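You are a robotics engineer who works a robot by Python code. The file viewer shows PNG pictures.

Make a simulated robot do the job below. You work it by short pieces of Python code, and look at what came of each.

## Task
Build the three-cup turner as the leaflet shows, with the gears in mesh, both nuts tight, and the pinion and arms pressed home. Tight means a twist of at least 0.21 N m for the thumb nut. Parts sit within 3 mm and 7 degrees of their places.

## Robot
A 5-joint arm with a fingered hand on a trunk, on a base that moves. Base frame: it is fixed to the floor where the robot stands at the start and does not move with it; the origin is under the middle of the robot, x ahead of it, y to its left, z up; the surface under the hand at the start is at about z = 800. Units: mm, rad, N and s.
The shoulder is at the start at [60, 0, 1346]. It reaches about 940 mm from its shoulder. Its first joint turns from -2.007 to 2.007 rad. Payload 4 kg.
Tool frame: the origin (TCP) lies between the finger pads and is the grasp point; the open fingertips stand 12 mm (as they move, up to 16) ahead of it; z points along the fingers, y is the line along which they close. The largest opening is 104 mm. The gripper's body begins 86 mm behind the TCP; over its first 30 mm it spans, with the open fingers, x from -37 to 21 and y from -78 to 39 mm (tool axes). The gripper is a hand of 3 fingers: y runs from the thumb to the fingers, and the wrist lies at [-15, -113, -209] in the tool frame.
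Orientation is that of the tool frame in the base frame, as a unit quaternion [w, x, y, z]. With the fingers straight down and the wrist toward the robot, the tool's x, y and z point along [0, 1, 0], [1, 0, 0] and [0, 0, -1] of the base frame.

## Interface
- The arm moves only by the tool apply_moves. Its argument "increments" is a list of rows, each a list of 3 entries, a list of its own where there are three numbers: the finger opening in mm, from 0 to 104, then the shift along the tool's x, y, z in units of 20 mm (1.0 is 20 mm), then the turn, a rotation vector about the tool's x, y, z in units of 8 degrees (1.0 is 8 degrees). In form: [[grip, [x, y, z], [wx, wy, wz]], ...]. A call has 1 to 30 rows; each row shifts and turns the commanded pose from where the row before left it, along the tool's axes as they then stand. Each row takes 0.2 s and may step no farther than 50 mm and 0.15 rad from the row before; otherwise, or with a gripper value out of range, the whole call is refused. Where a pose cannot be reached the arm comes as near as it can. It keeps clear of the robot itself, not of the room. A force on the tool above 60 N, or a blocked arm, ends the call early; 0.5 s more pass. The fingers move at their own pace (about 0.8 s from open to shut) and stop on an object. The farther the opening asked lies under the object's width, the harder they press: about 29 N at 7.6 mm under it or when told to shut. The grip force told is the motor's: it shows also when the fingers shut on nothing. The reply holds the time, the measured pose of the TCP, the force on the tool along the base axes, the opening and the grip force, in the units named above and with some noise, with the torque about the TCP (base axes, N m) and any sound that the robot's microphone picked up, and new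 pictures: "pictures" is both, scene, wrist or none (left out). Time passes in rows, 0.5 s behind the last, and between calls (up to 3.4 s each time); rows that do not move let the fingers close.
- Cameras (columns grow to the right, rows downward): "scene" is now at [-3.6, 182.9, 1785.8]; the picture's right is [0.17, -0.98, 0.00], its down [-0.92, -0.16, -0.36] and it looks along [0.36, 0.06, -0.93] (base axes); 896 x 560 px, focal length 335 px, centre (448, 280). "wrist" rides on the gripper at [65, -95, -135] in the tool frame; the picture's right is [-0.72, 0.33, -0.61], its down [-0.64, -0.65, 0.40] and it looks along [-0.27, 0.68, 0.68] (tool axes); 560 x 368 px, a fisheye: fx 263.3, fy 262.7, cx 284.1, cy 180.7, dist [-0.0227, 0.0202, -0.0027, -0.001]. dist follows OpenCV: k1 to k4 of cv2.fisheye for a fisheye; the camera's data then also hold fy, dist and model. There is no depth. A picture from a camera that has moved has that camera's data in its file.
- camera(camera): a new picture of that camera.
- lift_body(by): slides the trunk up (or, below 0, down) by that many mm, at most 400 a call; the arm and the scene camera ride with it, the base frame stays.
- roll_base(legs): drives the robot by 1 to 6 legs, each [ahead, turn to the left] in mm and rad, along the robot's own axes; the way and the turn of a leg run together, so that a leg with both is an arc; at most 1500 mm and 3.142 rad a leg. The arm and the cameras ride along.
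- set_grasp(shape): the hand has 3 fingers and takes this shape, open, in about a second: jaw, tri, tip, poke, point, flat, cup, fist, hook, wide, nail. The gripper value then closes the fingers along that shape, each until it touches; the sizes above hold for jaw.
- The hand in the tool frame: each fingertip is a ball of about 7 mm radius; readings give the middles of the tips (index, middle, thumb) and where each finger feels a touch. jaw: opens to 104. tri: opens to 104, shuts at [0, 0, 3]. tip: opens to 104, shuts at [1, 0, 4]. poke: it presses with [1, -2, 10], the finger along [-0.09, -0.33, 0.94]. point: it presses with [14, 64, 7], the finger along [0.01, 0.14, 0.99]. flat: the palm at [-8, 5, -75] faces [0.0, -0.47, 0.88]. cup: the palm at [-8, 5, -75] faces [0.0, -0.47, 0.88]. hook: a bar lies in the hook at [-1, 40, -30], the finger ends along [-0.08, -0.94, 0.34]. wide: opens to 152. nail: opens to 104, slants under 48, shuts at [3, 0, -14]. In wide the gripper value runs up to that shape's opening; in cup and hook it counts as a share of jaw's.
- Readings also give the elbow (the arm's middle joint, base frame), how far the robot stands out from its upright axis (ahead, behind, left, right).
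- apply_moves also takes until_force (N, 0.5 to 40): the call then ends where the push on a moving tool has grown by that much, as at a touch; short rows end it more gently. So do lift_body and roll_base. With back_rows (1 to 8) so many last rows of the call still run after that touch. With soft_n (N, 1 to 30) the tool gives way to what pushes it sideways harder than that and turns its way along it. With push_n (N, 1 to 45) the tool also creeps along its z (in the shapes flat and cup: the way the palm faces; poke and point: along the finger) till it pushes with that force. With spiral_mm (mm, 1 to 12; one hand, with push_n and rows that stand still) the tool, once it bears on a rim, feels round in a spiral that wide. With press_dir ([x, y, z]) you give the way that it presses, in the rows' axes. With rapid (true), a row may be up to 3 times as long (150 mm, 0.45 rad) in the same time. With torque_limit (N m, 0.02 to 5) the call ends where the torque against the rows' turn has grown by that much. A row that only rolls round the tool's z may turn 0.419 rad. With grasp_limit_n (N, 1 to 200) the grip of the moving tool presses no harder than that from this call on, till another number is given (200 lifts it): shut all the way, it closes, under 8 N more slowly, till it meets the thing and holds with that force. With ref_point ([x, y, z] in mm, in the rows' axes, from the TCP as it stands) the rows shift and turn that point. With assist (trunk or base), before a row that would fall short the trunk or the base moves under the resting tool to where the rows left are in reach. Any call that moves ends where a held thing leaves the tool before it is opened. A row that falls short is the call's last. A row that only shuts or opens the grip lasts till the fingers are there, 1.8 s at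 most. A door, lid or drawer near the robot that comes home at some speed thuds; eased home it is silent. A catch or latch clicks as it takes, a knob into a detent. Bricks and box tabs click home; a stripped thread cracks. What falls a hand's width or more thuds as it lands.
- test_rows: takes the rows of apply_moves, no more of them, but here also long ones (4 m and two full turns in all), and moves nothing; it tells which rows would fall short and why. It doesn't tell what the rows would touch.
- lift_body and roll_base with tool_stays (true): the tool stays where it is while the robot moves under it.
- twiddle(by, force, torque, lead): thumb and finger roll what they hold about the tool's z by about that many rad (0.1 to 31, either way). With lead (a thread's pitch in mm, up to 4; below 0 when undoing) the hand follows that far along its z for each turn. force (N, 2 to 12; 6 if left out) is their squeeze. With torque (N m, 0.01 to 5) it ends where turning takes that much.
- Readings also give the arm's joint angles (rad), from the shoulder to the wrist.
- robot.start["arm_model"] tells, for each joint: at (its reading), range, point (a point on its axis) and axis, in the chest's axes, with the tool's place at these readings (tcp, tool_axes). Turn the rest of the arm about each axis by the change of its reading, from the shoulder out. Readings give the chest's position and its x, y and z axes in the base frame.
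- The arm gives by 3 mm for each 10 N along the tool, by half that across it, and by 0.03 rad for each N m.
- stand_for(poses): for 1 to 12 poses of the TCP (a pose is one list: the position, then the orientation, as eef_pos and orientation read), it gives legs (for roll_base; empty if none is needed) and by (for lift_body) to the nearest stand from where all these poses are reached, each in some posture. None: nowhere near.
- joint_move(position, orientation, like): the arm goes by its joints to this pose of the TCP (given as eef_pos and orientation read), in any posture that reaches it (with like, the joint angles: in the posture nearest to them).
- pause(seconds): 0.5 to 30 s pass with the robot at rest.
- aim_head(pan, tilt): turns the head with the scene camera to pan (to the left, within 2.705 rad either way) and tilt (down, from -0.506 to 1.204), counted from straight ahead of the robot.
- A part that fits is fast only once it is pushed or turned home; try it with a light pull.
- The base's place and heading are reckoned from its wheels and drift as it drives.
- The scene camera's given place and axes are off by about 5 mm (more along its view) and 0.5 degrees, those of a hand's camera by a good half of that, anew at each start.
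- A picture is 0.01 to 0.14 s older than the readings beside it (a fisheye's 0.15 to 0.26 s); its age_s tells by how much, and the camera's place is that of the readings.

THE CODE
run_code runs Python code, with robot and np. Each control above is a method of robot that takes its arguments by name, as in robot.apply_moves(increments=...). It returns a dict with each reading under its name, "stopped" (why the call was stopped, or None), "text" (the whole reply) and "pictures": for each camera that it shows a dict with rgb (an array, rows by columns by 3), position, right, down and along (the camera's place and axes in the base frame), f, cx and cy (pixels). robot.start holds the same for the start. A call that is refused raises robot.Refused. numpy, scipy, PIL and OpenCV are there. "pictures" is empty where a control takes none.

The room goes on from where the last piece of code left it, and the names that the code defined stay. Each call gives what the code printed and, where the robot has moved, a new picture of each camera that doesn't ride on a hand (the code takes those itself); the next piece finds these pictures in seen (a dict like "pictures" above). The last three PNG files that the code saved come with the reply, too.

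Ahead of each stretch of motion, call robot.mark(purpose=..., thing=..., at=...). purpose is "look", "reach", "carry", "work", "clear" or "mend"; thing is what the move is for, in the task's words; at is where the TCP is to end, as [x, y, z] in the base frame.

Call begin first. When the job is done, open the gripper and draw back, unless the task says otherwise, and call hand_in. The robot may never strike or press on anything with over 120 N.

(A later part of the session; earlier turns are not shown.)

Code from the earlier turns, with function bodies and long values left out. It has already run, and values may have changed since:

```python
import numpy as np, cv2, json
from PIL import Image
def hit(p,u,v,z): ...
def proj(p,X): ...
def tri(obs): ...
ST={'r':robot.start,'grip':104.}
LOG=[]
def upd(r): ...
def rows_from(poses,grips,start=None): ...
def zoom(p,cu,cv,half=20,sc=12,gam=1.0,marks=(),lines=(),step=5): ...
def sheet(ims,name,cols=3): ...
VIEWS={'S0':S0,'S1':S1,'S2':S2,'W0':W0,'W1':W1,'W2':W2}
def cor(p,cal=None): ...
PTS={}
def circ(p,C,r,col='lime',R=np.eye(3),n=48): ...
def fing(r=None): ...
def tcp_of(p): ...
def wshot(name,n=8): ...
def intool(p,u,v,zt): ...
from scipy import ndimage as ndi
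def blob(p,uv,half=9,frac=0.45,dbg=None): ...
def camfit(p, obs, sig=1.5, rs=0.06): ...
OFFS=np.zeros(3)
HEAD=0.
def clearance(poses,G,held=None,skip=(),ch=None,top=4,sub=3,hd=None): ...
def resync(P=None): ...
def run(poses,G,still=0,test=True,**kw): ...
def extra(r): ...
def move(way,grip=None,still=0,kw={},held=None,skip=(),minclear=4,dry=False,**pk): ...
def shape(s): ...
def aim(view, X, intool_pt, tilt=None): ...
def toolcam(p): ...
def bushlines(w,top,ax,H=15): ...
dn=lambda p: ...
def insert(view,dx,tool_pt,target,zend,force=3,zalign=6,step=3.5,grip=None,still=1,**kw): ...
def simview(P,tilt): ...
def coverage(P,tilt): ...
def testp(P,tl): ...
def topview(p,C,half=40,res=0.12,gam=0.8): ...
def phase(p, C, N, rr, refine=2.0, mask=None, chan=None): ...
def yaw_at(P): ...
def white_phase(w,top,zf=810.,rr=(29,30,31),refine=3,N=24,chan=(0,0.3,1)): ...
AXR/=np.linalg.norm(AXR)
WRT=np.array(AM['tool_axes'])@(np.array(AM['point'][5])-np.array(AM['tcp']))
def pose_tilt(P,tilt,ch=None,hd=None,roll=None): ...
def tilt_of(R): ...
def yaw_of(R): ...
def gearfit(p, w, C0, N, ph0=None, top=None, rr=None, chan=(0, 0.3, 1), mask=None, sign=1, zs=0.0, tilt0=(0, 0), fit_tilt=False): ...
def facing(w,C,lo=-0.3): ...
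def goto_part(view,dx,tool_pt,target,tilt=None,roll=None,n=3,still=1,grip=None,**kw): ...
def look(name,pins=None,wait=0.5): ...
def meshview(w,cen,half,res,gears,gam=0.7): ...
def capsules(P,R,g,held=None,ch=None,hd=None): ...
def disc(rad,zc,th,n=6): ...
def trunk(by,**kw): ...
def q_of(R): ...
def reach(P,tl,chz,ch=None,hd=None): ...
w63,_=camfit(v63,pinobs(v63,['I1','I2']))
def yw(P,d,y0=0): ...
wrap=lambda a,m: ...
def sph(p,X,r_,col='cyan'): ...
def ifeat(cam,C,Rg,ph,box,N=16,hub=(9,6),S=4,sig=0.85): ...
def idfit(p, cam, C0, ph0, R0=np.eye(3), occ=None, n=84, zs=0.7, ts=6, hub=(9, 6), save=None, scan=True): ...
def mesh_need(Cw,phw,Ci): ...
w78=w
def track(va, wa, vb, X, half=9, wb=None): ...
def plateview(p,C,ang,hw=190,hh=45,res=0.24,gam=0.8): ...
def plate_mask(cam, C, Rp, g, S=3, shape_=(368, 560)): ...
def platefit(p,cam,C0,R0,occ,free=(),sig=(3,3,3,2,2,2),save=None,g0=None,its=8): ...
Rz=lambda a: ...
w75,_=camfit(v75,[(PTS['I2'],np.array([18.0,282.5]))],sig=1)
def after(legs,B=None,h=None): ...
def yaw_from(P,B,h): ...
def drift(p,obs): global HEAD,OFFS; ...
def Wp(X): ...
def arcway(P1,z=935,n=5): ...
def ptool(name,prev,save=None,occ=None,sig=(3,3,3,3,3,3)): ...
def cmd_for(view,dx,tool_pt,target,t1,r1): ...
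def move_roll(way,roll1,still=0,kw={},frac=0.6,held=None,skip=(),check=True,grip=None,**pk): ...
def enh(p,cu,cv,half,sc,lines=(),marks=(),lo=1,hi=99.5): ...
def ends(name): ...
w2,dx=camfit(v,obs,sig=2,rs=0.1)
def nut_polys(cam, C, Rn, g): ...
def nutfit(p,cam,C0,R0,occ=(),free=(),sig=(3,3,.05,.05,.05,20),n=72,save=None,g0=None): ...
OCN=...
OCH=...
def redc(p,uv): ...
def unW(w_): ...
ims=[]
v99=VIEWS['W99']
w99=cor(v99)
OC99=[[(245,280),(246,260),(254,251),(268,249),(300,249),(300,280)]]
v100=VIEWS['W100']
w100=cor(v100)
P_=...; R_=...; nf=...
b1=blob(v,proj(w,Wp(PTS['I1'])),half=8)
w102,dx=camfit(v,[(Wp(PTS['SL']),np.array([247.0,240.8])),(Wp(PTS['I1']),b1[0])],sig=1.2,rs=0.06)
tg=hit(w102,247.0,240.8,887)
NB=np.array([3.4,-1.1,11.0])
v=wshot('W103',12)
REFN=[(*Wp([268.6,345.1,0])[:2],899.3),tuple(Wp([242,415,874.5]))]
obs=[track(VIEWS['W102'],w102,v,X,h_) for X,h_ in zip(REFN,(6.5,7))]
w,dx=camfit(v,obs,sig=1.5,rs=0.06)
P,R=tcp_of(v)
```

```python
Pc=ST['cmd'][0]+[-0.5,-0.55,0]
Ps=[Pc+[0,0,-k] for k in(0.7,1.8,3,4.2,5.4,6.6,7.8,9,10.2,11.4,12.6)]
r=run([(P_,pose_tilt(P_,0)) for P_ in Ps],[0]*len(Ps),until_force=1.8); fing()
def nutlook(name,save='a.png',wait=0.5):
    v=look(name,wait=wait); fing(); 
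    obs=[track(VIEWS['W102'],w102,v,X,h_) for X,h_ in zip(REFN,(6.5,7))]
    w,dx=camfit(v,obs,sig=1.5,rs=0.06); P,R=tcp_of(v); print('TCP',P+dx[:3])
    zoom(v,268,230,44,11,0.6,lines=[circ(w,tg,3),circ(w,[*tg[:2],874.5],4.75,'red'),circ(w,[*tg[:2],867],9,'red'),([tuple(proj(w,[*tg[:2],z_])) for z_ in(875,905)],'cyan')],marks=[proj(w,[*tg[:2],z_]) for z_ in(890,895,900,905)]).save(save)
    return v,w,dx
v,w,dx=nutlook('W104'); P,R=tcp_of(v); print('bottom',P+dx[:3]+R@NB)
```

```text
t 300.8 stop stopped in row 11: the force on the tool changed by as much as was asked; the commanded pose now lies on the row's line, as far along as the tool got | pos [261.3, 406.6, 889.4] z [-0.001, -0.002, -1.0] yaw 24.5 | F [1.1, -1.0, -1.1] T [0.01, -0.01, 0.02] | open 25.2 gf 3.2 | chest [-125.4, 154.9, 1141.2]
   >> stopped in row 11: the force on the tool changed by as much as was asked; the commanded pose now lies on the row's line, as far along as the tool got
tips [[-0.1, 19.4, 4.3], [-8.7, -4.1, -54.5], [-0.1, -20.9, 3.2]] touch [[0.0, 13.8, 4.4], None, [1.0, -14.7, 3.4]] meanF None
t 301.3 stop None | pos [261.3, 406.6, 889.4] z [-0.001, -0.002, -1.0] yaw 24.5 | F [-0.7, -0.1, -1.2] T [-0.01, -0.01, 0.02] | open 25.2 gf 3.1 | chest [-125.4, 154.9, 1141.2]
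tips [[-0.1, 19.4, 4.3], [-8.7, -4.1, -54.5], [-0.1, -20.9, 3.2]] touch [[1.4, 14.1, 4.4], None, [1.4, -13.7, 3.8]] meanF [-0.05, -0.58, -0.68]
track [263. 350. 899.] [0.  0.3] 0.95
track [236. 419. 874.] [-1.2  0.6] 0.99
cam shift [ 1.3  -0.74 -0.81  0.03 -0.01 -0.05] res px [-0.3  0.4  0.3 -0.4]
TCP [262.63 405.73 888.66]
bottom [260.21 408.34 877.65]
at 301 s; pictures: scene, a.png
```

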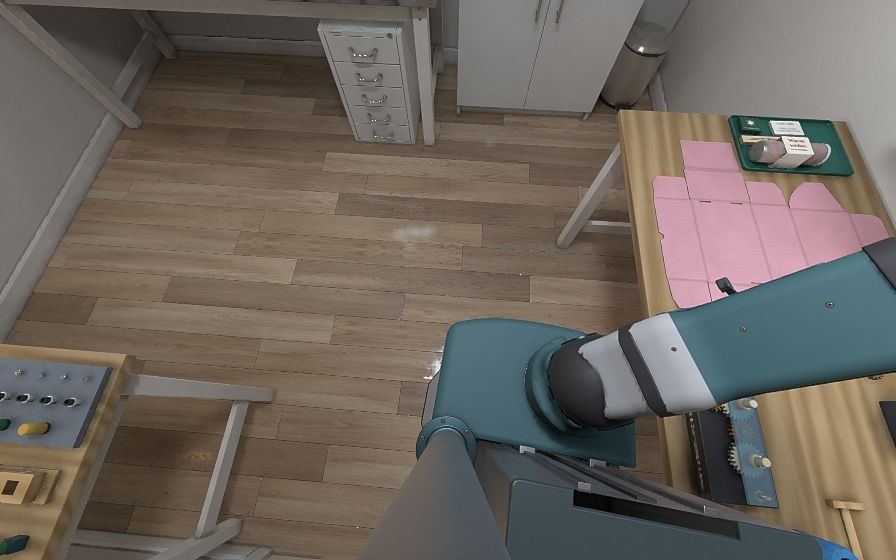

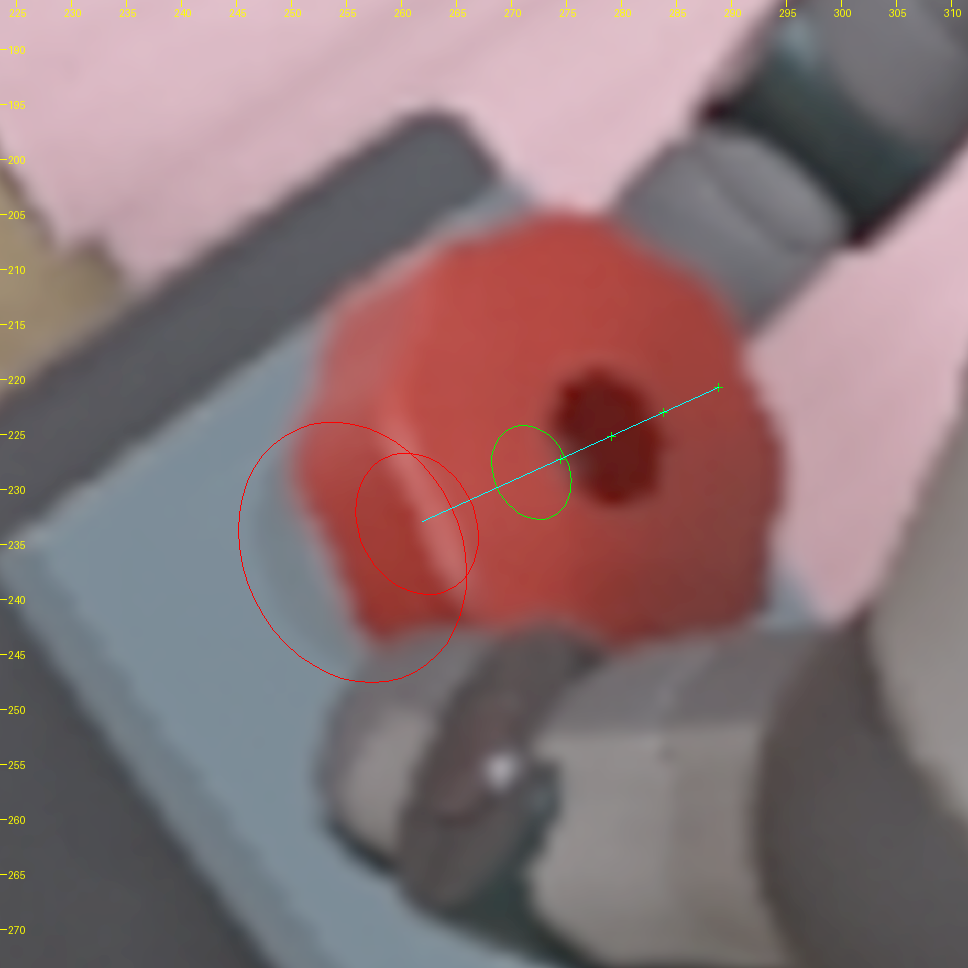

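```python
Pc=ST['cmd'][0]
Ps=[Pc+[-0.3,0,-k] for k in(0.8,1.6,2.4,3.2,4.0)]
r=run([(P_,pose_tilt(P_,0)) for P_ in Ps],[0]*len(Ps),until_force=2.6); fing()
v,w,dx=nutlook('W105'); P,R=tcp_of(v); print('bottom',P+dx[:3]+R@NB)
```

```text
t 302.9 stop stopped in row 5: the force on the tool changed by as much as was asked; the commanded pose now lies on the row's line, as far along as the tool got | pos [260.9, 406.6, 888.9] z [-0.001, -0.002, -1.0] yaw 24.5 | F [0.3, -0.4, 1.0] T [-0.02, 0.0, 0.01] | open 25.1 gf 2.6 | chest [-125.5, 154.8, 1141.2]
   >> stopped in row 5: the force on the tool changed by as much as was asked; the commanded pose now lies on the row's line, as far along as the tool got
tips [[-0.1, 19.4, 4.3], [-8.7, -4.1, -54.5], [-0.7, -19.8, 3.9]] touch [[-0.1, 14.0, 4.5], None, [1.2, -13.6, 2.9]] meanF None
t 303.4 stop None | pos [260.9, 406.6, 888.9] z [-0.001, -0.002, -1.0] yaw 24.5 | F [0.4, -1.4, 1.1] T [0.01, -0.02, 0.02] | open 25.1 gf 2.9 | chest [-125.5, 154.8, 1141.2]
tips [[-0.1, 19.4, 4.3], [-8.7, -4.1, -54.5], [-0.7, -19.8, 3.9]] touch [[-0.4, 13.7, 4.3], None, [0.8, -14.4, 3.3]] meanF [0.81, -0.8, 1.24]
track [263. 350. 899.] [-0.15  0.3 ] 0.94
track [236. 419. 874.] [-1.35  0.6 ] 0.99
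cam shift [ 1.44 -0.74 -0.8   0.03 -0.01 -0.05] res px [-0.3  0.4  0.3 -0.4]
TCP [262.38 405.73 888.17]
bottom [259.95 408.34 877.17]
at 303 s; pictures: scene, a.png
```

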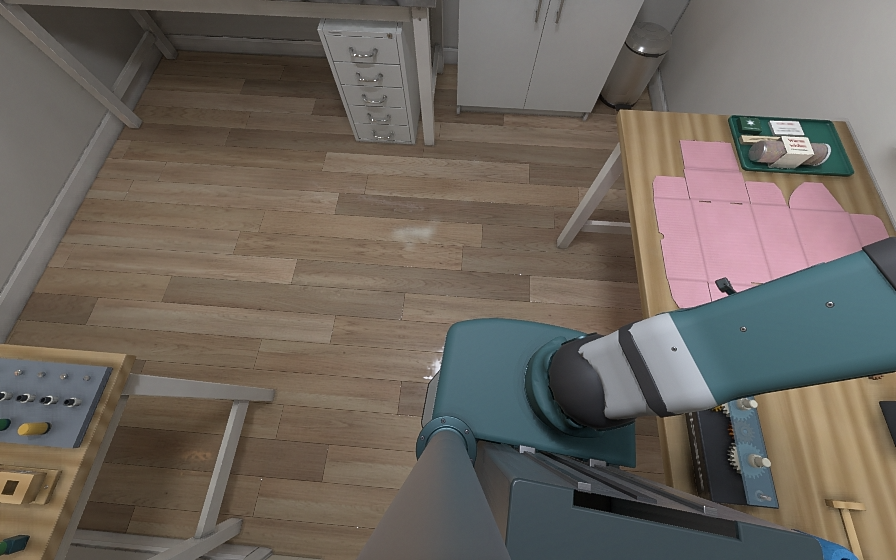

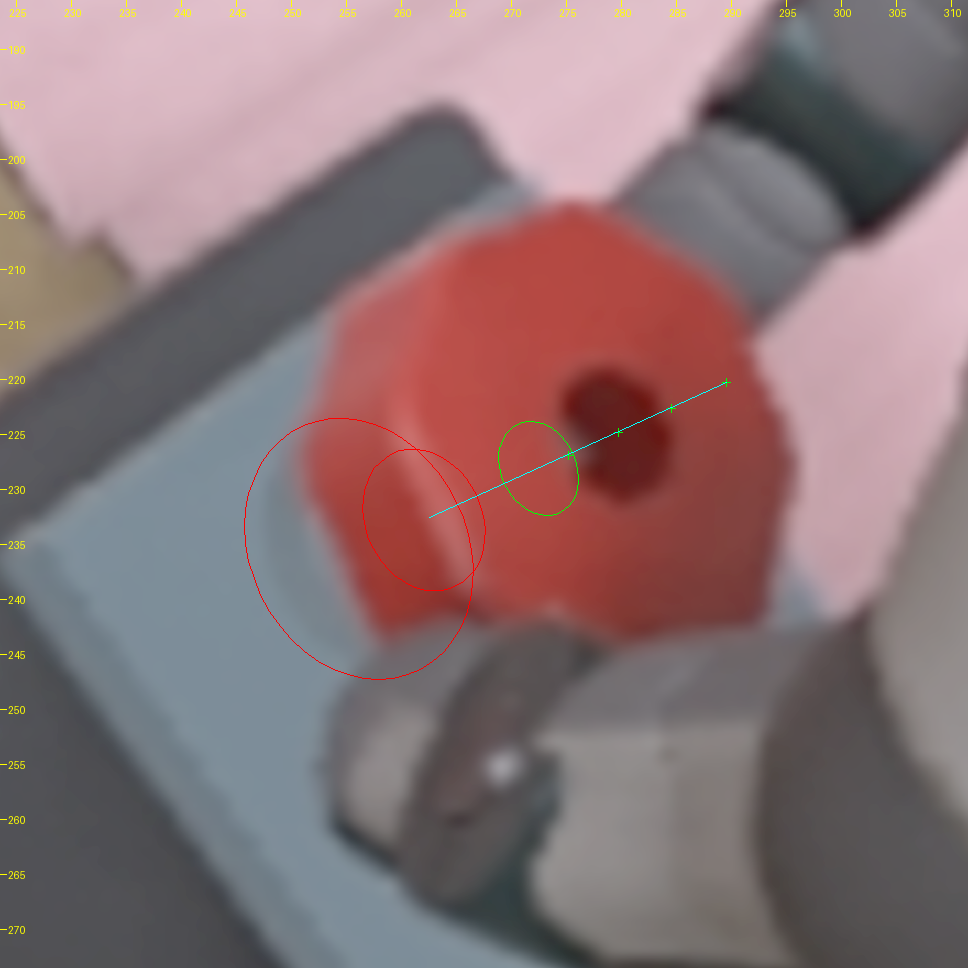

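```python
robot.mark(purpose='work',thing='first red thumb nut, screw tight',at=[259,408,889])
Pc=ST['cmd'][0]; T=Pc+(np.r_[tg[:2],892.2]-(P+dx[:3]))-R@[0.1,-0.3,0]*[1,1,0]; print(T-Pc)
r=run([ST['cmd'],(T,pose_tilt(T,0))],[36,36],still=1); fing()
v,w,dx=nutlook('W106',wait=0)
r=upd(robot.twiddle(by=12.5,force=6,torque=0.28,lead=1.25)); print(r['text'])
v,w,dx=nutlook('W107',save='b.png',wait=0)
```

```text
[-2.82  2.54  4.03]
t 305.1 stop None | pos [258.7, 407.3, 892.9] z [0.002, 0.003, -1.0] yaw 24.5 | F [0.1, -0.4, 0.6] T [-0.02, 0.03, -0.02] | open 35.3 gf 0.0 | chest [-125.5, 154.9, 1141.2]
tips [[0.0, 26.4, 4.1], [-9.0, -4.0, -48.1], [-0.4, -24.9, 3.2]] touch None meanF None
tips [[0.0, 26.4, 4.1], [-9.0, -4.0, -48.1], [-0.4, -24.9, 3.2]] touch None meanF None
track [263. 350. 899.] [-0.3  -2.25] 0.76
track [236. 419. 874.] [ 0.15 -0.45] 0.99
cam shift [ 1.7   0.59 -2.2  -0.04  0.01  0.08] res px [ 0.2 -0.8 -0.3  0.7]
TCP [260.37 407.89 890.65]
clock: 345.3
eef_pos: [257.9, 407.5, 889.8]
orientation: [0.0, 0.541, 0.841, 0.002]
contact_force: [-0.6, 0.3, -0.5]
mean force: [1.68, 0.74, 0.03]
ft_torque: [-0.01, -0.01, -0.04]
opening: 29.4
gripper_force: 0.0
shape: tip
fingertips: [[7.6, 23.3, 4.8], [-8.8, -2.8, -48.9], [-7.0, -22.3, 2.8]]
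joint angles: [1.121, 0.452, 0.0, 2.416, 0.0, -0.375, 0.003]
elbow: [41.9, 290.0, 1430.2]
trunk travel left (down, up): [-654.0, 336.0]
robot x, y, heading: [-127.0, 153.3, 1.548]
stands out: [297.0, 286.0, 326.0, 426.0]
chest position: [-125.5, 154.9, 1141.2]
chest axes: [[0.0182, 0.9998, 0.0], [-0.9998, 0.0182, 0.0], [0.0, 0.0, 1.0]]
head pan, tilt: [0.173, 1.201]
fingers rolled: 12.462
strokes: 19
tips [[7.6, 23.3, 4.8], [-8.8, -2.8, -48.9], [-7.0, -22.3, 2.8]] touch None meanF [1.68, 0.74, 0.03]
track [263. 350. 899.] [-1.05 -1.5 ] 0.8
track [236. 419. 874.] [-1.2  -0.15] 0.99
cam shift [ 2.47  0.2  -1.75 -0.02  0.    0.04] res px [ 0.  -0.4 -0.1  0.3]
TCP [260.4  407.76 888.1 ]
at 345 s; pictures: scene, a.png, b.png
```

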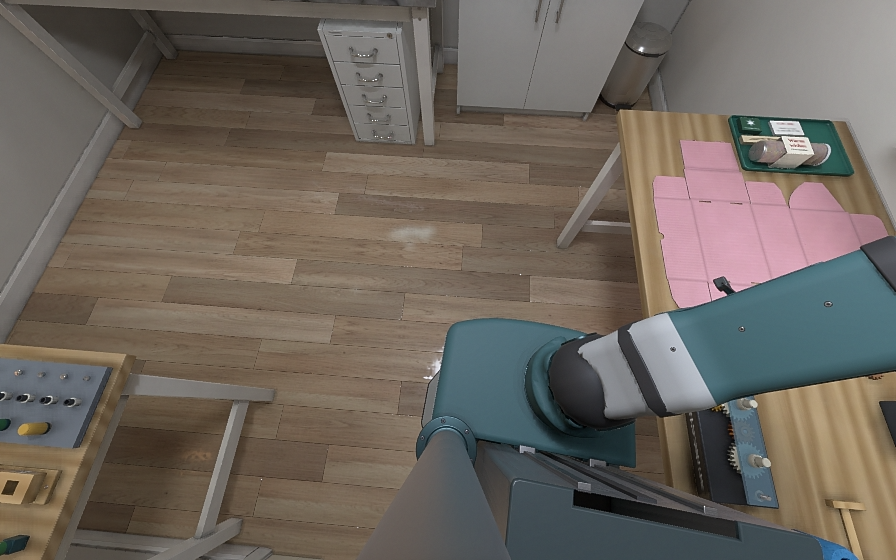

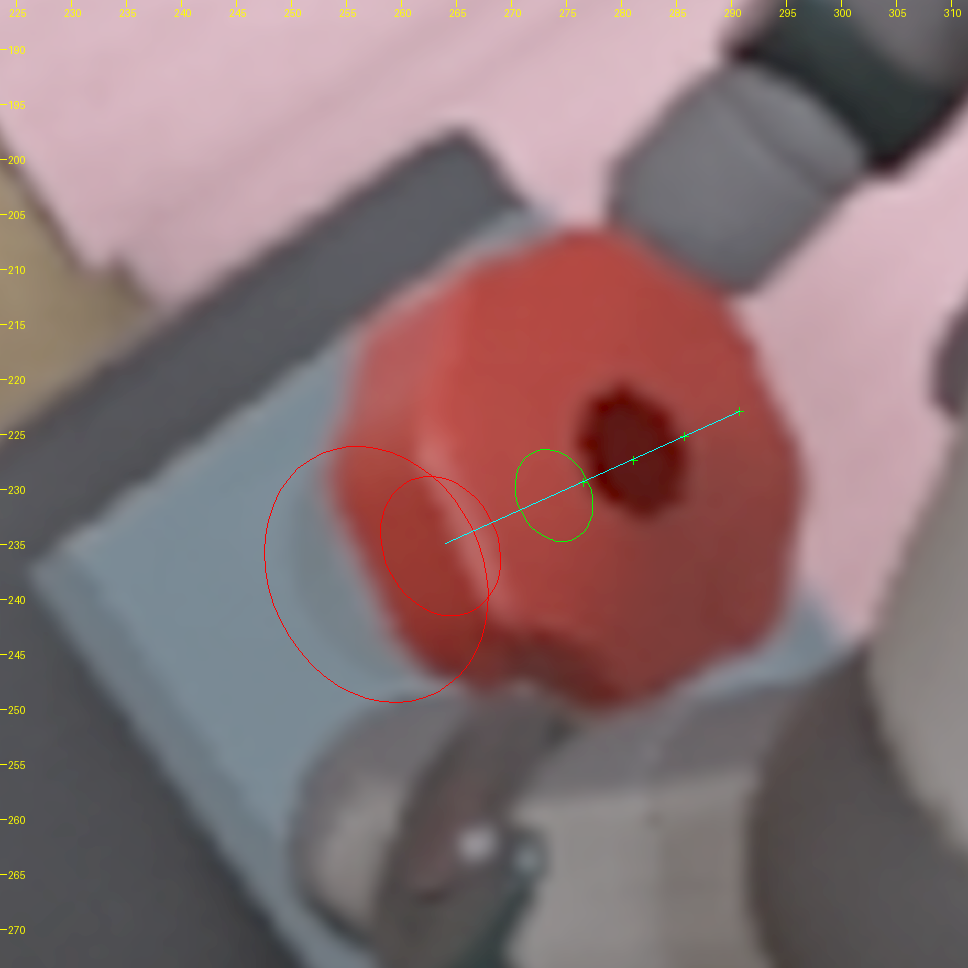

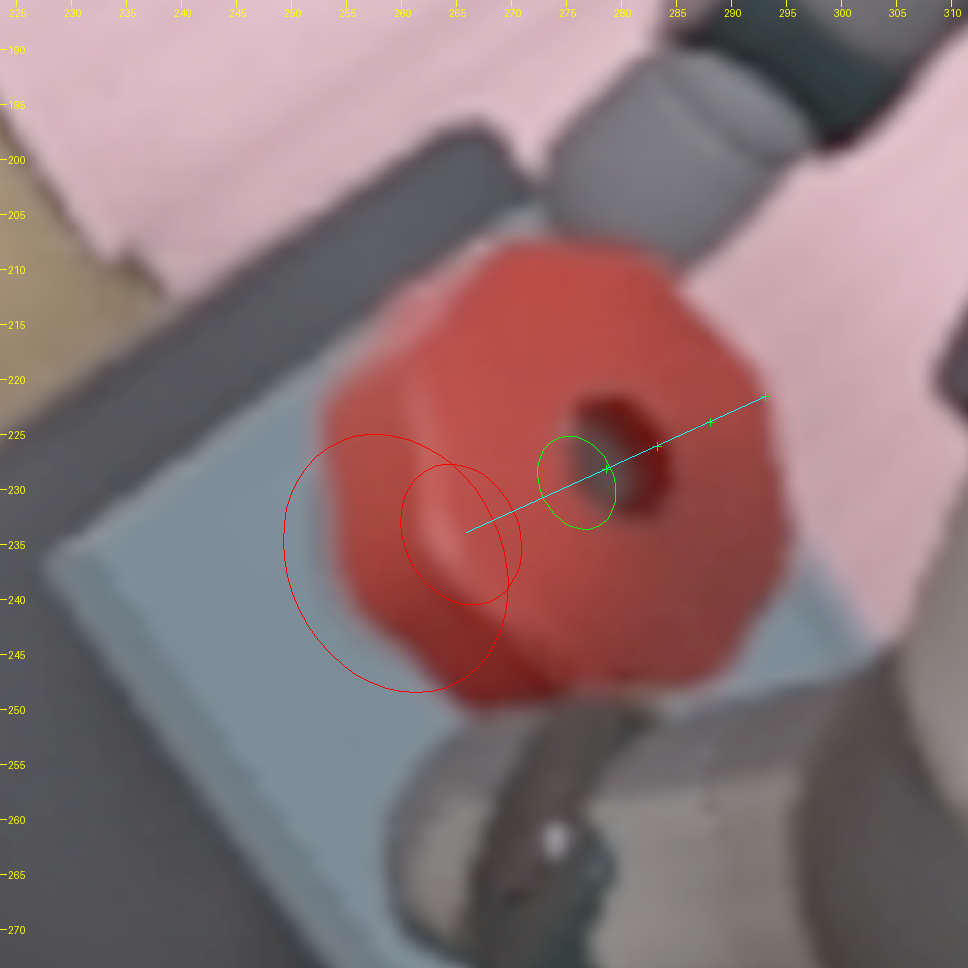

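```python
r=upd(robot.twiddle(by=8,force=8,torque=0.28,lead=1.25)); print(r['text'])
v,w,dx=nutlook('W108',wait=0)
```

```text
clock: 398.0
eef_pos: [255.4, 412.9, 888.0]
orientation: [0.008, 0.522, 0.853, -0.004]
contact_force: [0.2, 0.4, -1.0]
ft_torque: [-0.02, -0.02, -0.01]
opening: 47.4
gripper_force: 0.1
shape: tip
fingertips: [[-0.1, 30.5, 3.7], [-8.9, -4.1, -47.3], [0.3, -31.7, 3.6]]
joint angles: [1.105, 0.456, 0.0, 2.414, 0.0, -0.377, -0.03]
elbow: [39.5, 295.4, 1430.4]
trunk travel left (down, up): [-654.0, 336.0]
robot x, y, heading: [-127.0, 153.3, 1.548]
stands out: [304.0, 286.0, 326.0, 424.0]
chest position: [-125.5, 155.1, 1141.2]
chest axes: [[0.0182, 0.9998, -0.0002], [-0.9998, 0.0182, 0.0], [0.0, 0.0002, 1.0]]
head pan, tilt: [0.173, 1.201]
fingers rolled: 6.929
strokes: 10
stopped: it turns too hard, or the strokes slip, at about 0.06 N m
tips [[-0.1, 30.5, 3.7], [-8.9, -4.1, -47.3], [0.3, -31.7, 3.6]] touch None meanF None
track [263. 350. 899.] [1.8  1.35] 0.91
track [236. 419. 874.] [-1.8   1.05] 0.99
cam shift [ 1.03 -1.56 -0.79  0.11 -0.01 -0.17] res px [-1.   1.6  1.  -1.4]
TCP [256.44 411.25 887.32]
at 398 s; pictures: scene, a.png
```

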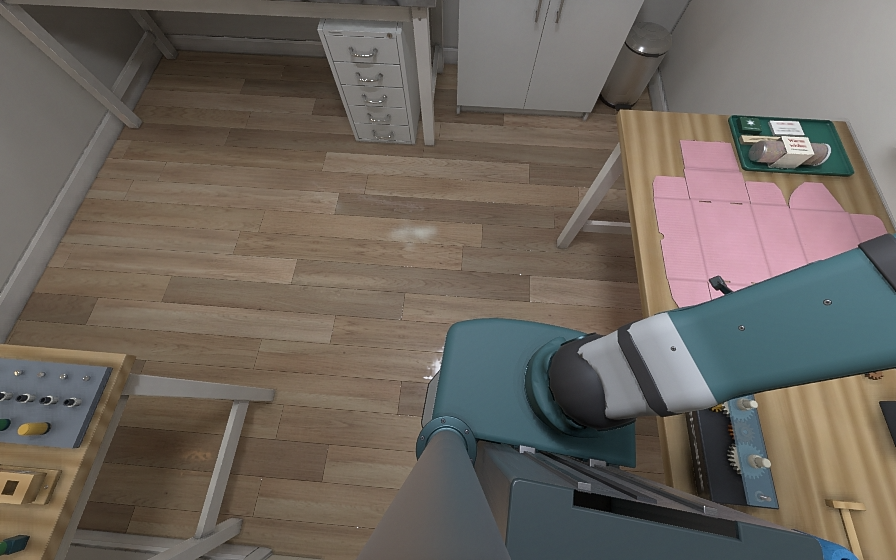

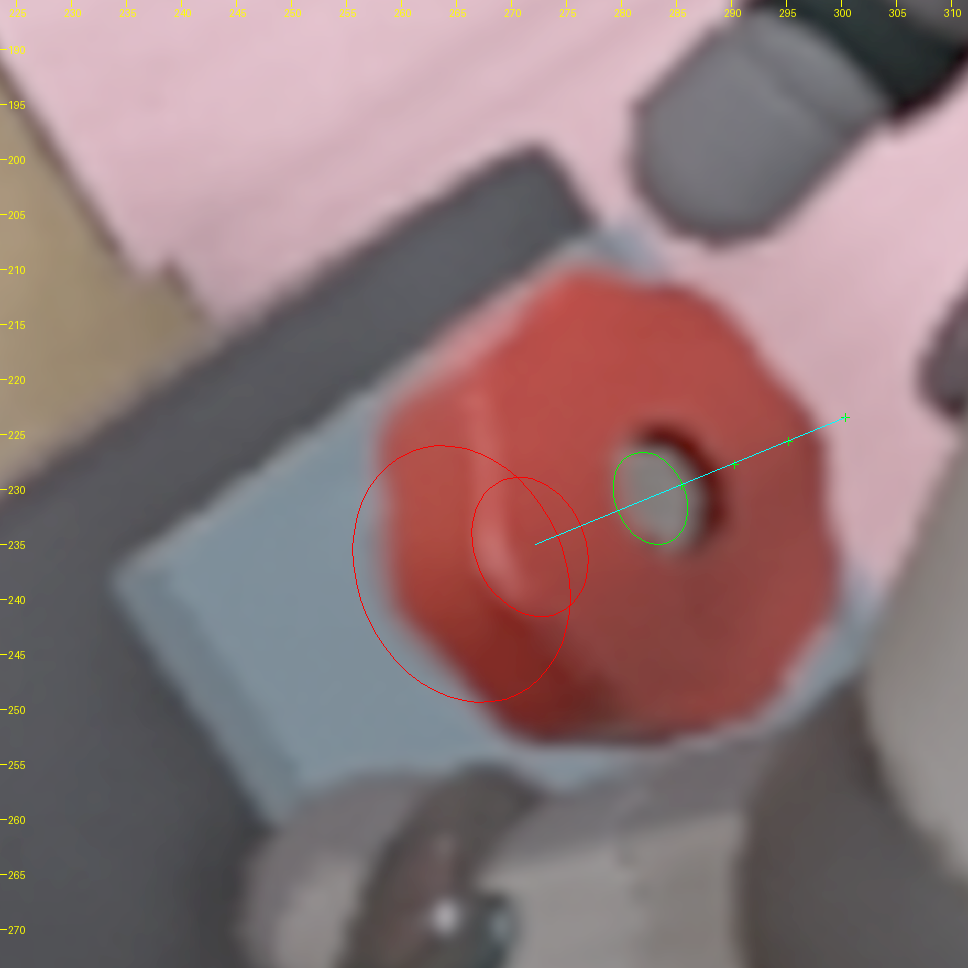

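```python
v=VIEWS['W108']; print(AXR,WRT); P,R=tcp_of(v); print(P,R.round(3)); 
Image.fromarray(v['rgb']).resize((1400,920),Image.LANCZOS).save('b.png')
occ=[[(246,290),(247,262),(256,254),(272,254),(292,252),(300,244),(303,215),(330,190),(330,290)],[(279,207),(280,190),(305,180),(305,200),(293,210)]]
C,Rn,g=nutfit(v,w,[tg[0],tg[1],889.3],np.eye(3),occ=occ,sig=(0.7,0.7,3,.05,.05,20),save='a.png')
Pt=P+dx[:3]; print('in tool',R.T@(C-Pt))
print(robot.start['arm_model'])
print([l for l in robot.start['text'].split('\n') if 'joints' in l])
```

```text
[-0.   0.6  0.8] [ -15.07 -113.49 -209.17]
[255.41 412.82 888.11] [[-0.46  0.89  0.01]
 [ 0.89  0.46 -0.01]
 [-0.02  0.   -1.  ]]
nut [259.12 408.31 888.68] axis deg [-0.  0.] flat normal 14.8 {} rms 9.7
in tool [-3.87  1.04 -1.29]
{'at': [-0.03246, 1.03289, 0.0, 2.54731, 0.0, -1.58354, 0.04363], 'range': [[-1.95477, 1.95477], [-0.31416, 2.70526], [0.0, 0.0], [0.03491, 2.56563], [0.0, 0.0], [-2.00713, 2.00713], [-3.00197, 3.00197]], 'point': [[60.0, -0.1, -99.9], [60.0, -0.1, 0.1], [147.3, 2.7, 52.2], [370.4, 10.0, 141.9], [356.0, 9.5, 23.3], [253.7, 6.2, -195.1], [317.4, 8.3, -224.0]], 'axis': [[0.0, 0.0001, -1.0], [-0.0325, 0.9995, 0.0001], [0.0, 0.0, 0.0], [-0.0325, 0.9995, 0.0001], [0.0, 0.0, 0.0], [-0.0325, 0.9995, 0.0001], [0.9102, 0.0296, -0.4132]], 'slides': [False, False, False, False, False, False, False], 'tcp': [453.1, 29.3, -323.8], 'tool_axes': [[-0.0145, 0.9991, 0.0398], [0.8784, -0.0063, 0.478], [0.4778, 0.0418, -0.8775]]}
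[]
at 398 s; pictures: b.png, a.png
```

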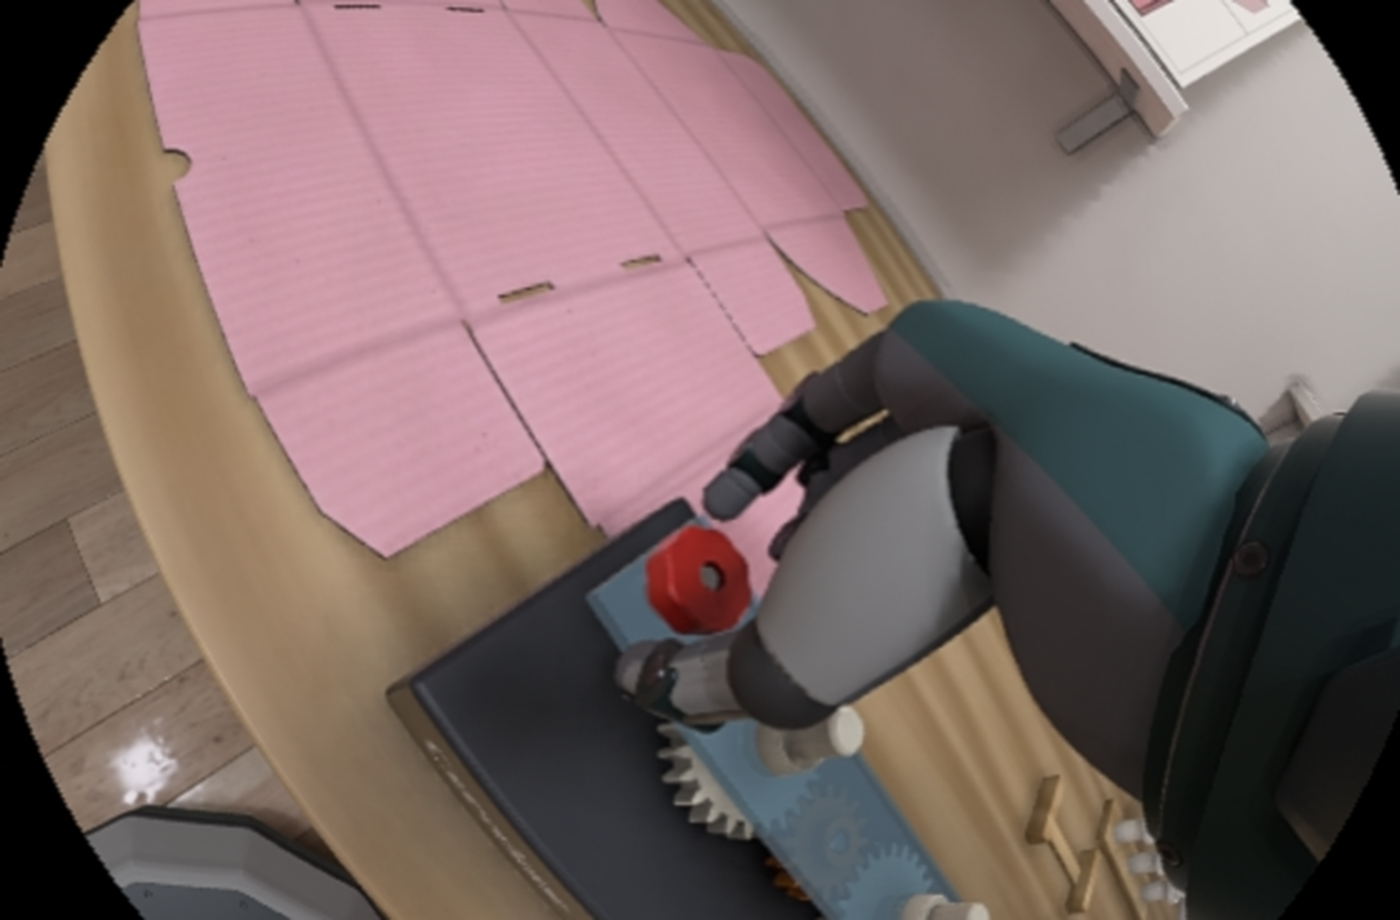

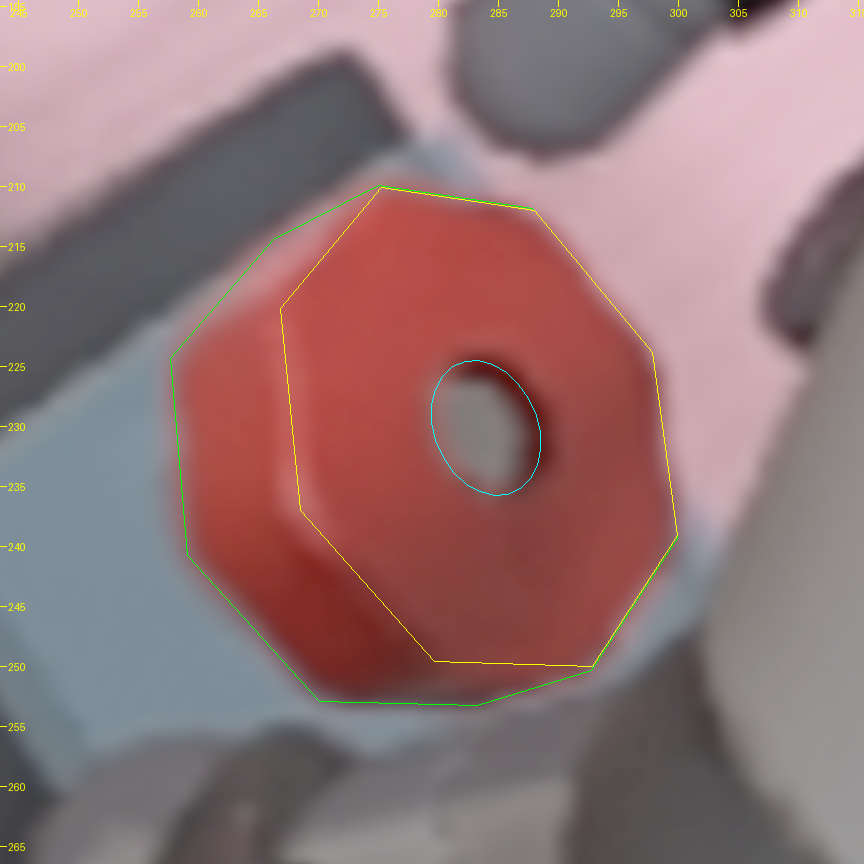

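```python
print(robot.test_rows(increments=[[47,[0,0,0],[0,0,0]]])['text'][:400])
from scipy.optimize import fsolve
PC=np.array([0,-0.4,3.6])
def pinch_pose(X,yaw):
    # pose with the pinch line level at this yaw and its middle at X
    def mk(x):
        P=np.array(X,float)+[0,0,3.6]
        for _ in range(3): R=pose_tilt(P,x[0],roll=x[1]); P=np.array(X,float)-R@PC
        return P,R
    def f(x):
        P,R=mk(x); return [np.degrees(R[2,1]),(np.degrees(np.arctan2(R[1,1],R[0,1]))-yaw+180)%360-180]
    x=fsolve(f,[0.1,0.1]); return mk(x)+(x,)
for yw in (55,48,40,25,10,0):
    P_,R_,x_=pinch_pose([259.2,408.3,883.3],yw); print(yw,P_.round(1),x_.round(1),R_[:,2].round(2),round(tilt_of(R_),2),robot.test_rows(increments=rows_from([(P_,R_)],[47]))['text'].split('\n')[0][:100])
for l in LOG[-8:]: print(l['clock'],l['eef_pos'],l['orientation'],l['contact_force'],l['ft_torque'],l['joint angles'],l.get('mean force'))
```

```text
every row is in reach
fingertips at the last pose, as now bent (base frame): [[282.0, 426.0, 884.0], [256.0, 404.0, 935.0], [228.0, 399.0, 885.0]]
55 [258.3 409.4 886.6] [  5.5 -34.7] [ 0.32 -0.22 -0.92] 5.51 every row is in reach
48 [258.7 409.3 886.7] [  3.1 -26.4] [ 0.21 -0.19 -0.96] 3.08 every row is in reach
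40 [259.1 409.1 886.8] [  1.3 -17.2] [ 0.12 -0.14 -0.98] 1.27 every row is in reach
25 [259.6 408.5 886.9] [ 0.  -0.3] [ 0. -0. -1.] 0.0 every row is in reach
10 [259.7 407.7 886.8] [ 1.2 16.8] [-0.03  0.18 -0.98] 1.21 every row is in reach
0 [259.6 407.2 886.7] [ 3.7 28.7] [-0.    0.31 -0.95] 3.67 every row is in reach
297.9 [261.2, 406.1, 901.0] [0.0, 0.541, 0.841, -0.001] [0.1, -0.6, -0.7] [-0.03, -0.03, 0.01] [1.127, 0.415, 0.0, 2.41, 0.0, -0.328, -0.002] [-0.05, 0.34, -0.17]
300.8 [261.3, 406.6, 889.4] [0.0, 0.541, 0.841, -0.001] [1.1, -1.0, -1.1] [0.01, -0.01, 0.02] [1.127, 0.457, 0.0, 2.403, 0.0, -0.365, -0.003] None
301.3 [261.3, 406.6, 889.4] [0.0, 0.541, 0.841, -0.001] [-0.7, -0.1, -1.2] [-0.01, -0.01, 0.02] [1.127, 0.457, 0.0, 2.403, 0.0, -0.365, -0.003] [-0.05, -0.58, -0.68]
302.9 [260.9, 406.6, 888.9] [0.0, 0.541, 0.841, -0.001] [0.3, -0.4, 1.0] [-0.02, 0.0, 0.01] [1.127, 0.459, 0.0, 2.405, 0.0, -0.367, -0.003] None
303.4 [260.9, 406.6, 888.9] [0.0, 0.541, 0.841, -0.001] [0.4, -1.4, 1.1] [0.01, -0.02, 0.02] [1.127, 0.459, 0.0, 2.405, 0.0, -0.367, -0.003] [0.81, -0.8, 1.24]
305.1 [258.7, 407.3, 892.9] [0.0, 0.541, 0.841, 0.002] [0.1, -0.4, 0.6] [-0.02, 0.03, -0.02] [1.121, 0.445, 0.0, 2.417, 0.0, -0.37, 0.002] None
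345.3 [257.9, 407.5, 889.8] [0.0, 0.541, 0.841, 0.002] [-0.6, 0.3, -0.5] [-0.01, -0.01, -0.04] [1.121, 0.452, 0.0, 2.416, 0.0, -0.375, 0.003] [1.68, 0.74, 0.03]
398.0 [255.4, 412.9, 888.0] [0.008, 0.522, 0.853, -0.004] [0.2, 0.4, -1.0] [-0.02, -0.02, -0.01] [1.105, 0.456, 0.0, 2.414, 0.0, -0.377, -0.03] None
at 398 s; pictures: scene
```

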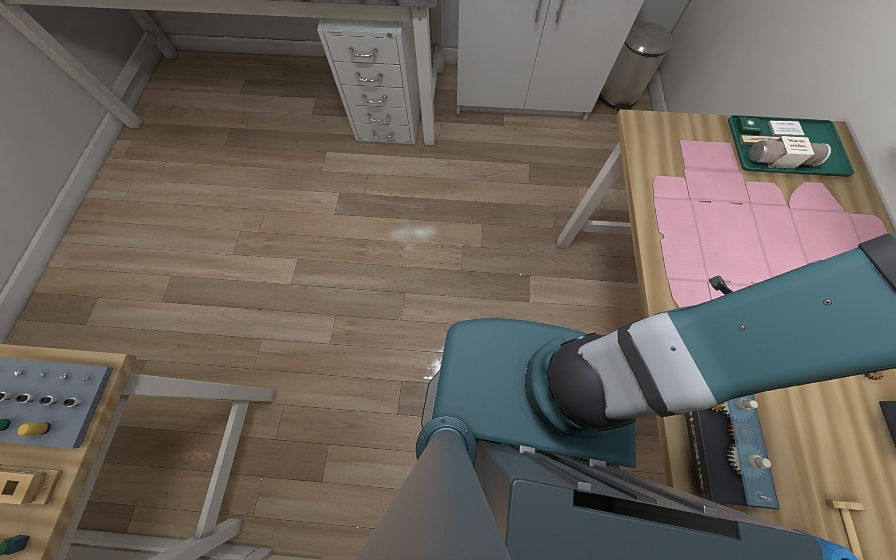

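```python
ST['grip']=47.; ST['cmd']=(np.array(v['P']),np.array(v['R']))
XN=np.array([258.1,409.6,884.1])
P1_,R1_,x1=pinch_pose(XN,52); P0_,R0_=ST['cmd']
from scipy.spatial.transform import Slerp
X0=P0_+R0_@PC; y0=np.degrees(np.arctan2(R0_[1,1],R0_[0,1]))
ks=[0.15,0.4,0.65,0.88,1.0]
poses=[pinch_pose(X0+(XN-X0)*min(1,k*1.6),y0+(52-y0)*k)[:2] for k in ks]; G=[46,44,41,38,36]
clearance(poses,G,skip=('SL','spL','plate'))
robot.mark(purpose='work',thing='left thumb nut',at=[float(a) for a in P1_])
r=run(poses,G,still=2); ST['roll']=x1[1]
if not r['stopped']:
    v=wshot('W109'); fing()
    tc=toolcam(v); Rt=v['R'].T
    C,Rn,g=nutfit(v,cor(v),v['P']+v['R']@PC+[0,0,5.4],np.eye(3),occ=[[(246,290),(247,262),(256,250),(272,248),(292,248),(300,244),(303,215),(330,190),(330,290)],[(276,212),(277,190),(305,180),(305,205),(293,214)]],sig=(3,3,1,.05,.05,20),save='a.png')
    print('nut mid in tool',v['R'].T@(C-[0,0,5.4]-v['P']))
    zoom(v,275,232,60,8,0.7).save('b.png')
```

```text
clear: [('g1d', (19, 'thumb', [257.0, 411.0, 888.0])), ('base', (27, 'idx', [258.0, 411.0, 888.0])), ('g1', (28, 'thumb', [257.0, 411.0, 887.0])), ('bushes', (32, 'thumb', [257.0, 411.0, 887.0]))]
t 399.5 stop None | pos [257.1, 410.2, 887.9] z [0.268, -0.207, -0.941] yaw 52.1 | F [-0.6, 0.6, -0.1] T [0.01, -0.04, -0.01] | open 36.1 gf 0.1 | chest [-125.4, 154.9, 1141.2]
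tips [[-0.1, 25.3, 3.8], [-9.2, -4.3, -48.5], [-0.4, -26.0, 2.8]] touch None meanF [0.02, 0.5, -0.12]
nut [258.22 407.65 889.55] axis deg [0. 0.] flat normal 10.7 {} rms 16.0
nut mid in tool [-1.17 -1.46  4.32]
at 400 s; pictures: scene, a.png, b.png
```

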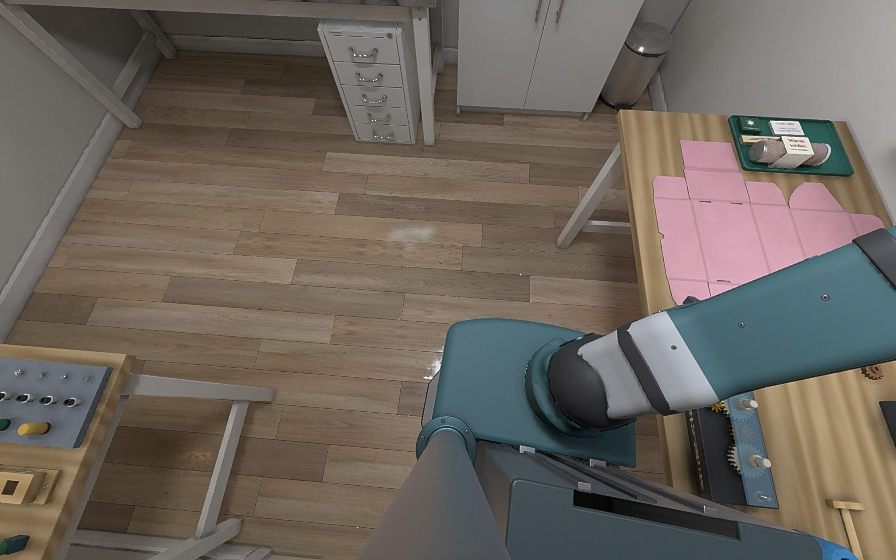

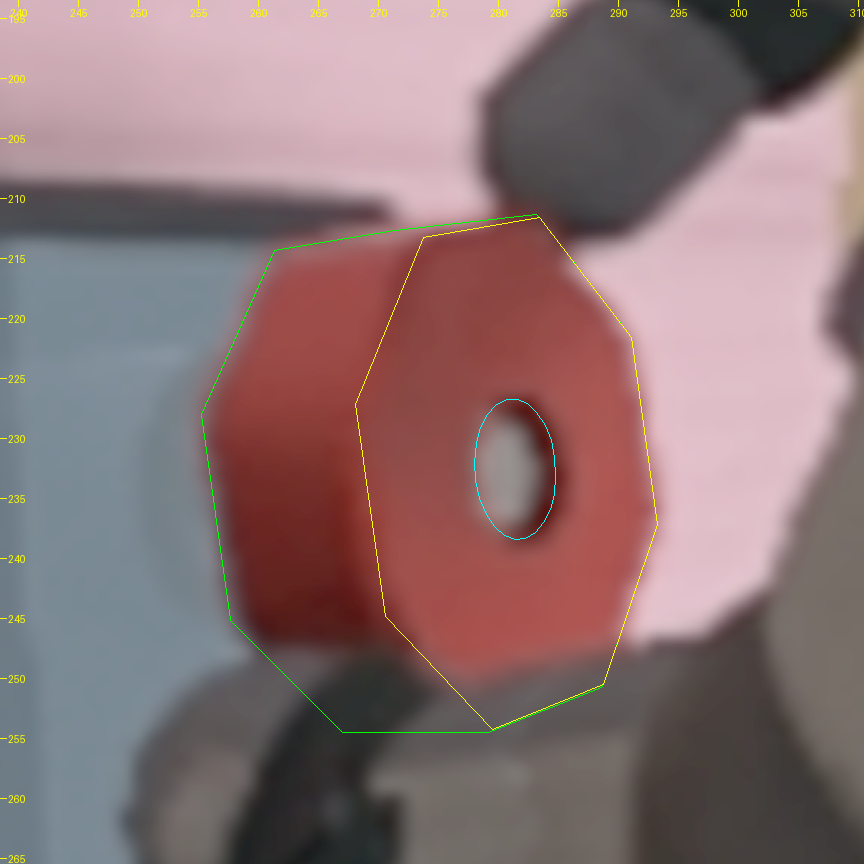

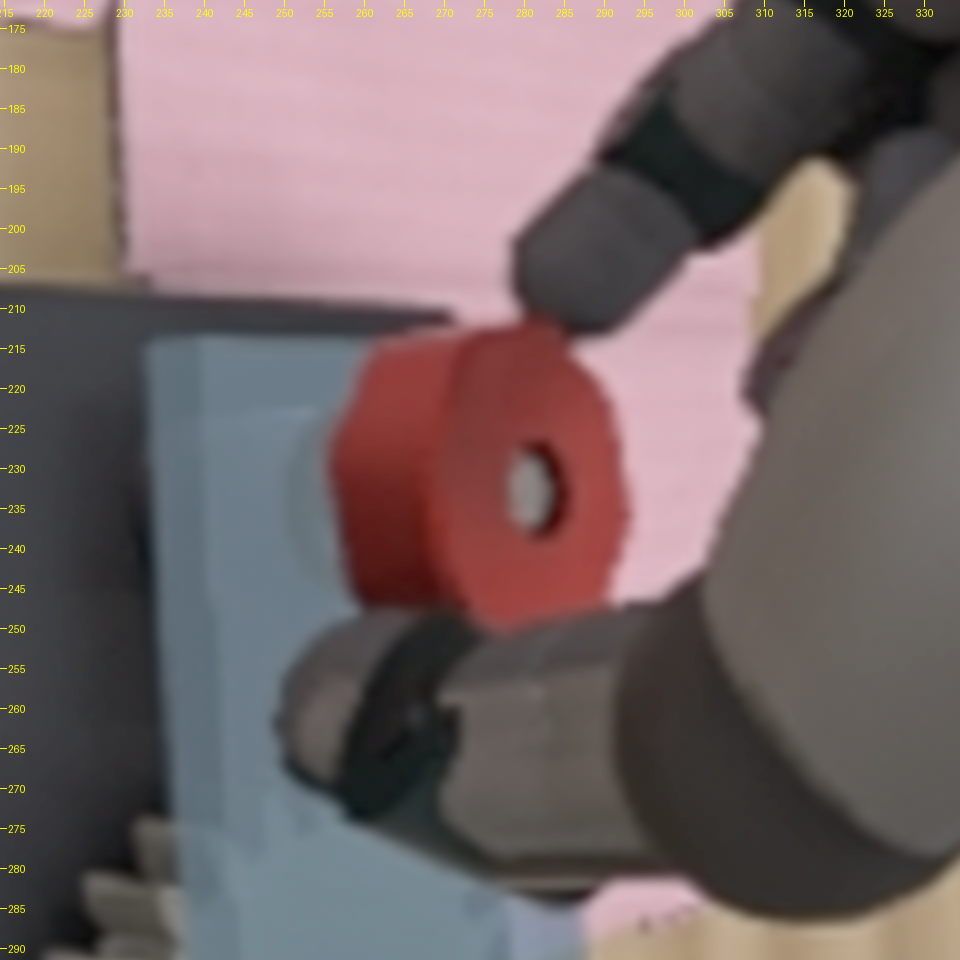

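```python
XN=XN+v['R']@np.array([-0.7,-0.6,0.3])
p_=pinch_pose(XN,52)[:2]
r=run([p_],[0],still=5,grasp_limit_n=20); fing(); print(r['text'])
v=wshot('W110'); zoom(v,275,232,60,8,0.7).save('b.png')
```

```text
t 401.2 stop None | pos [258.5, 408.6, 887.1] z [0.272, -0.209, -0.94] yaw 51.9 | F [3.5, -3.0, -0.3] T [0.03, -0.07, -0.07] | open 23.7 gf 20.0 | chest [-125.2, 154.6, 1141.2]
tips [[3.0, 17.0, 4.1], [-9.5, -3.6, -53.8], [0.9, -19.1, 2.4]] touch [[3.6, 14.1, 4.3], None, [2.3, -13.7, 3.1]] meanF [0.46, -0.05, 0.16]
clock: 401.2
eef_pos: [258.5, 408.6, 887.1]
orientation: [0.165, 0.322, 0.931, -0.055]
contact_force: [3.5, -3.0, -0.3]
mean force: [0.46, -0.05, 0.16]
ft_torque: [0.03, -0.07, -0.07]
opening: 23.7
gripper_force: 20.0
shape: tip
fingertips: [[3.0, 17.0, 4.1], [-9.5, -3.6, -53.8], [0.9, -19.1, 2.4]]
touch: [[3.6, 14.1, 4.3], -, [2.3, -13.7, 3.1]]
joint angles: [1.07, 0.469, 0.0, 2.449, 0.0, -0.501, -0.541]
elbow: [40.7, 301.4, 1426.8]
joints allow a turn about the tool's z of: [0.0, 0.0]
trunk travel left (down, up): [-654.0, 336.0]
robot x, y, heading: [-127.0, 153.2, 1.547]
stands out: [320.0, 286.0, 326.0, 410.0]
chest position: [-125.2, 154.6, 1141.2]
chest axes: [[0.0187, 0.9998, 0.0002], [-0.9998, 0.0187, 0.0002], [0.0002, -0.0002, 1.0]]
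head pan, tilt: [0.173, 1.201]
at 401 s; pictures: scene, b.png
```

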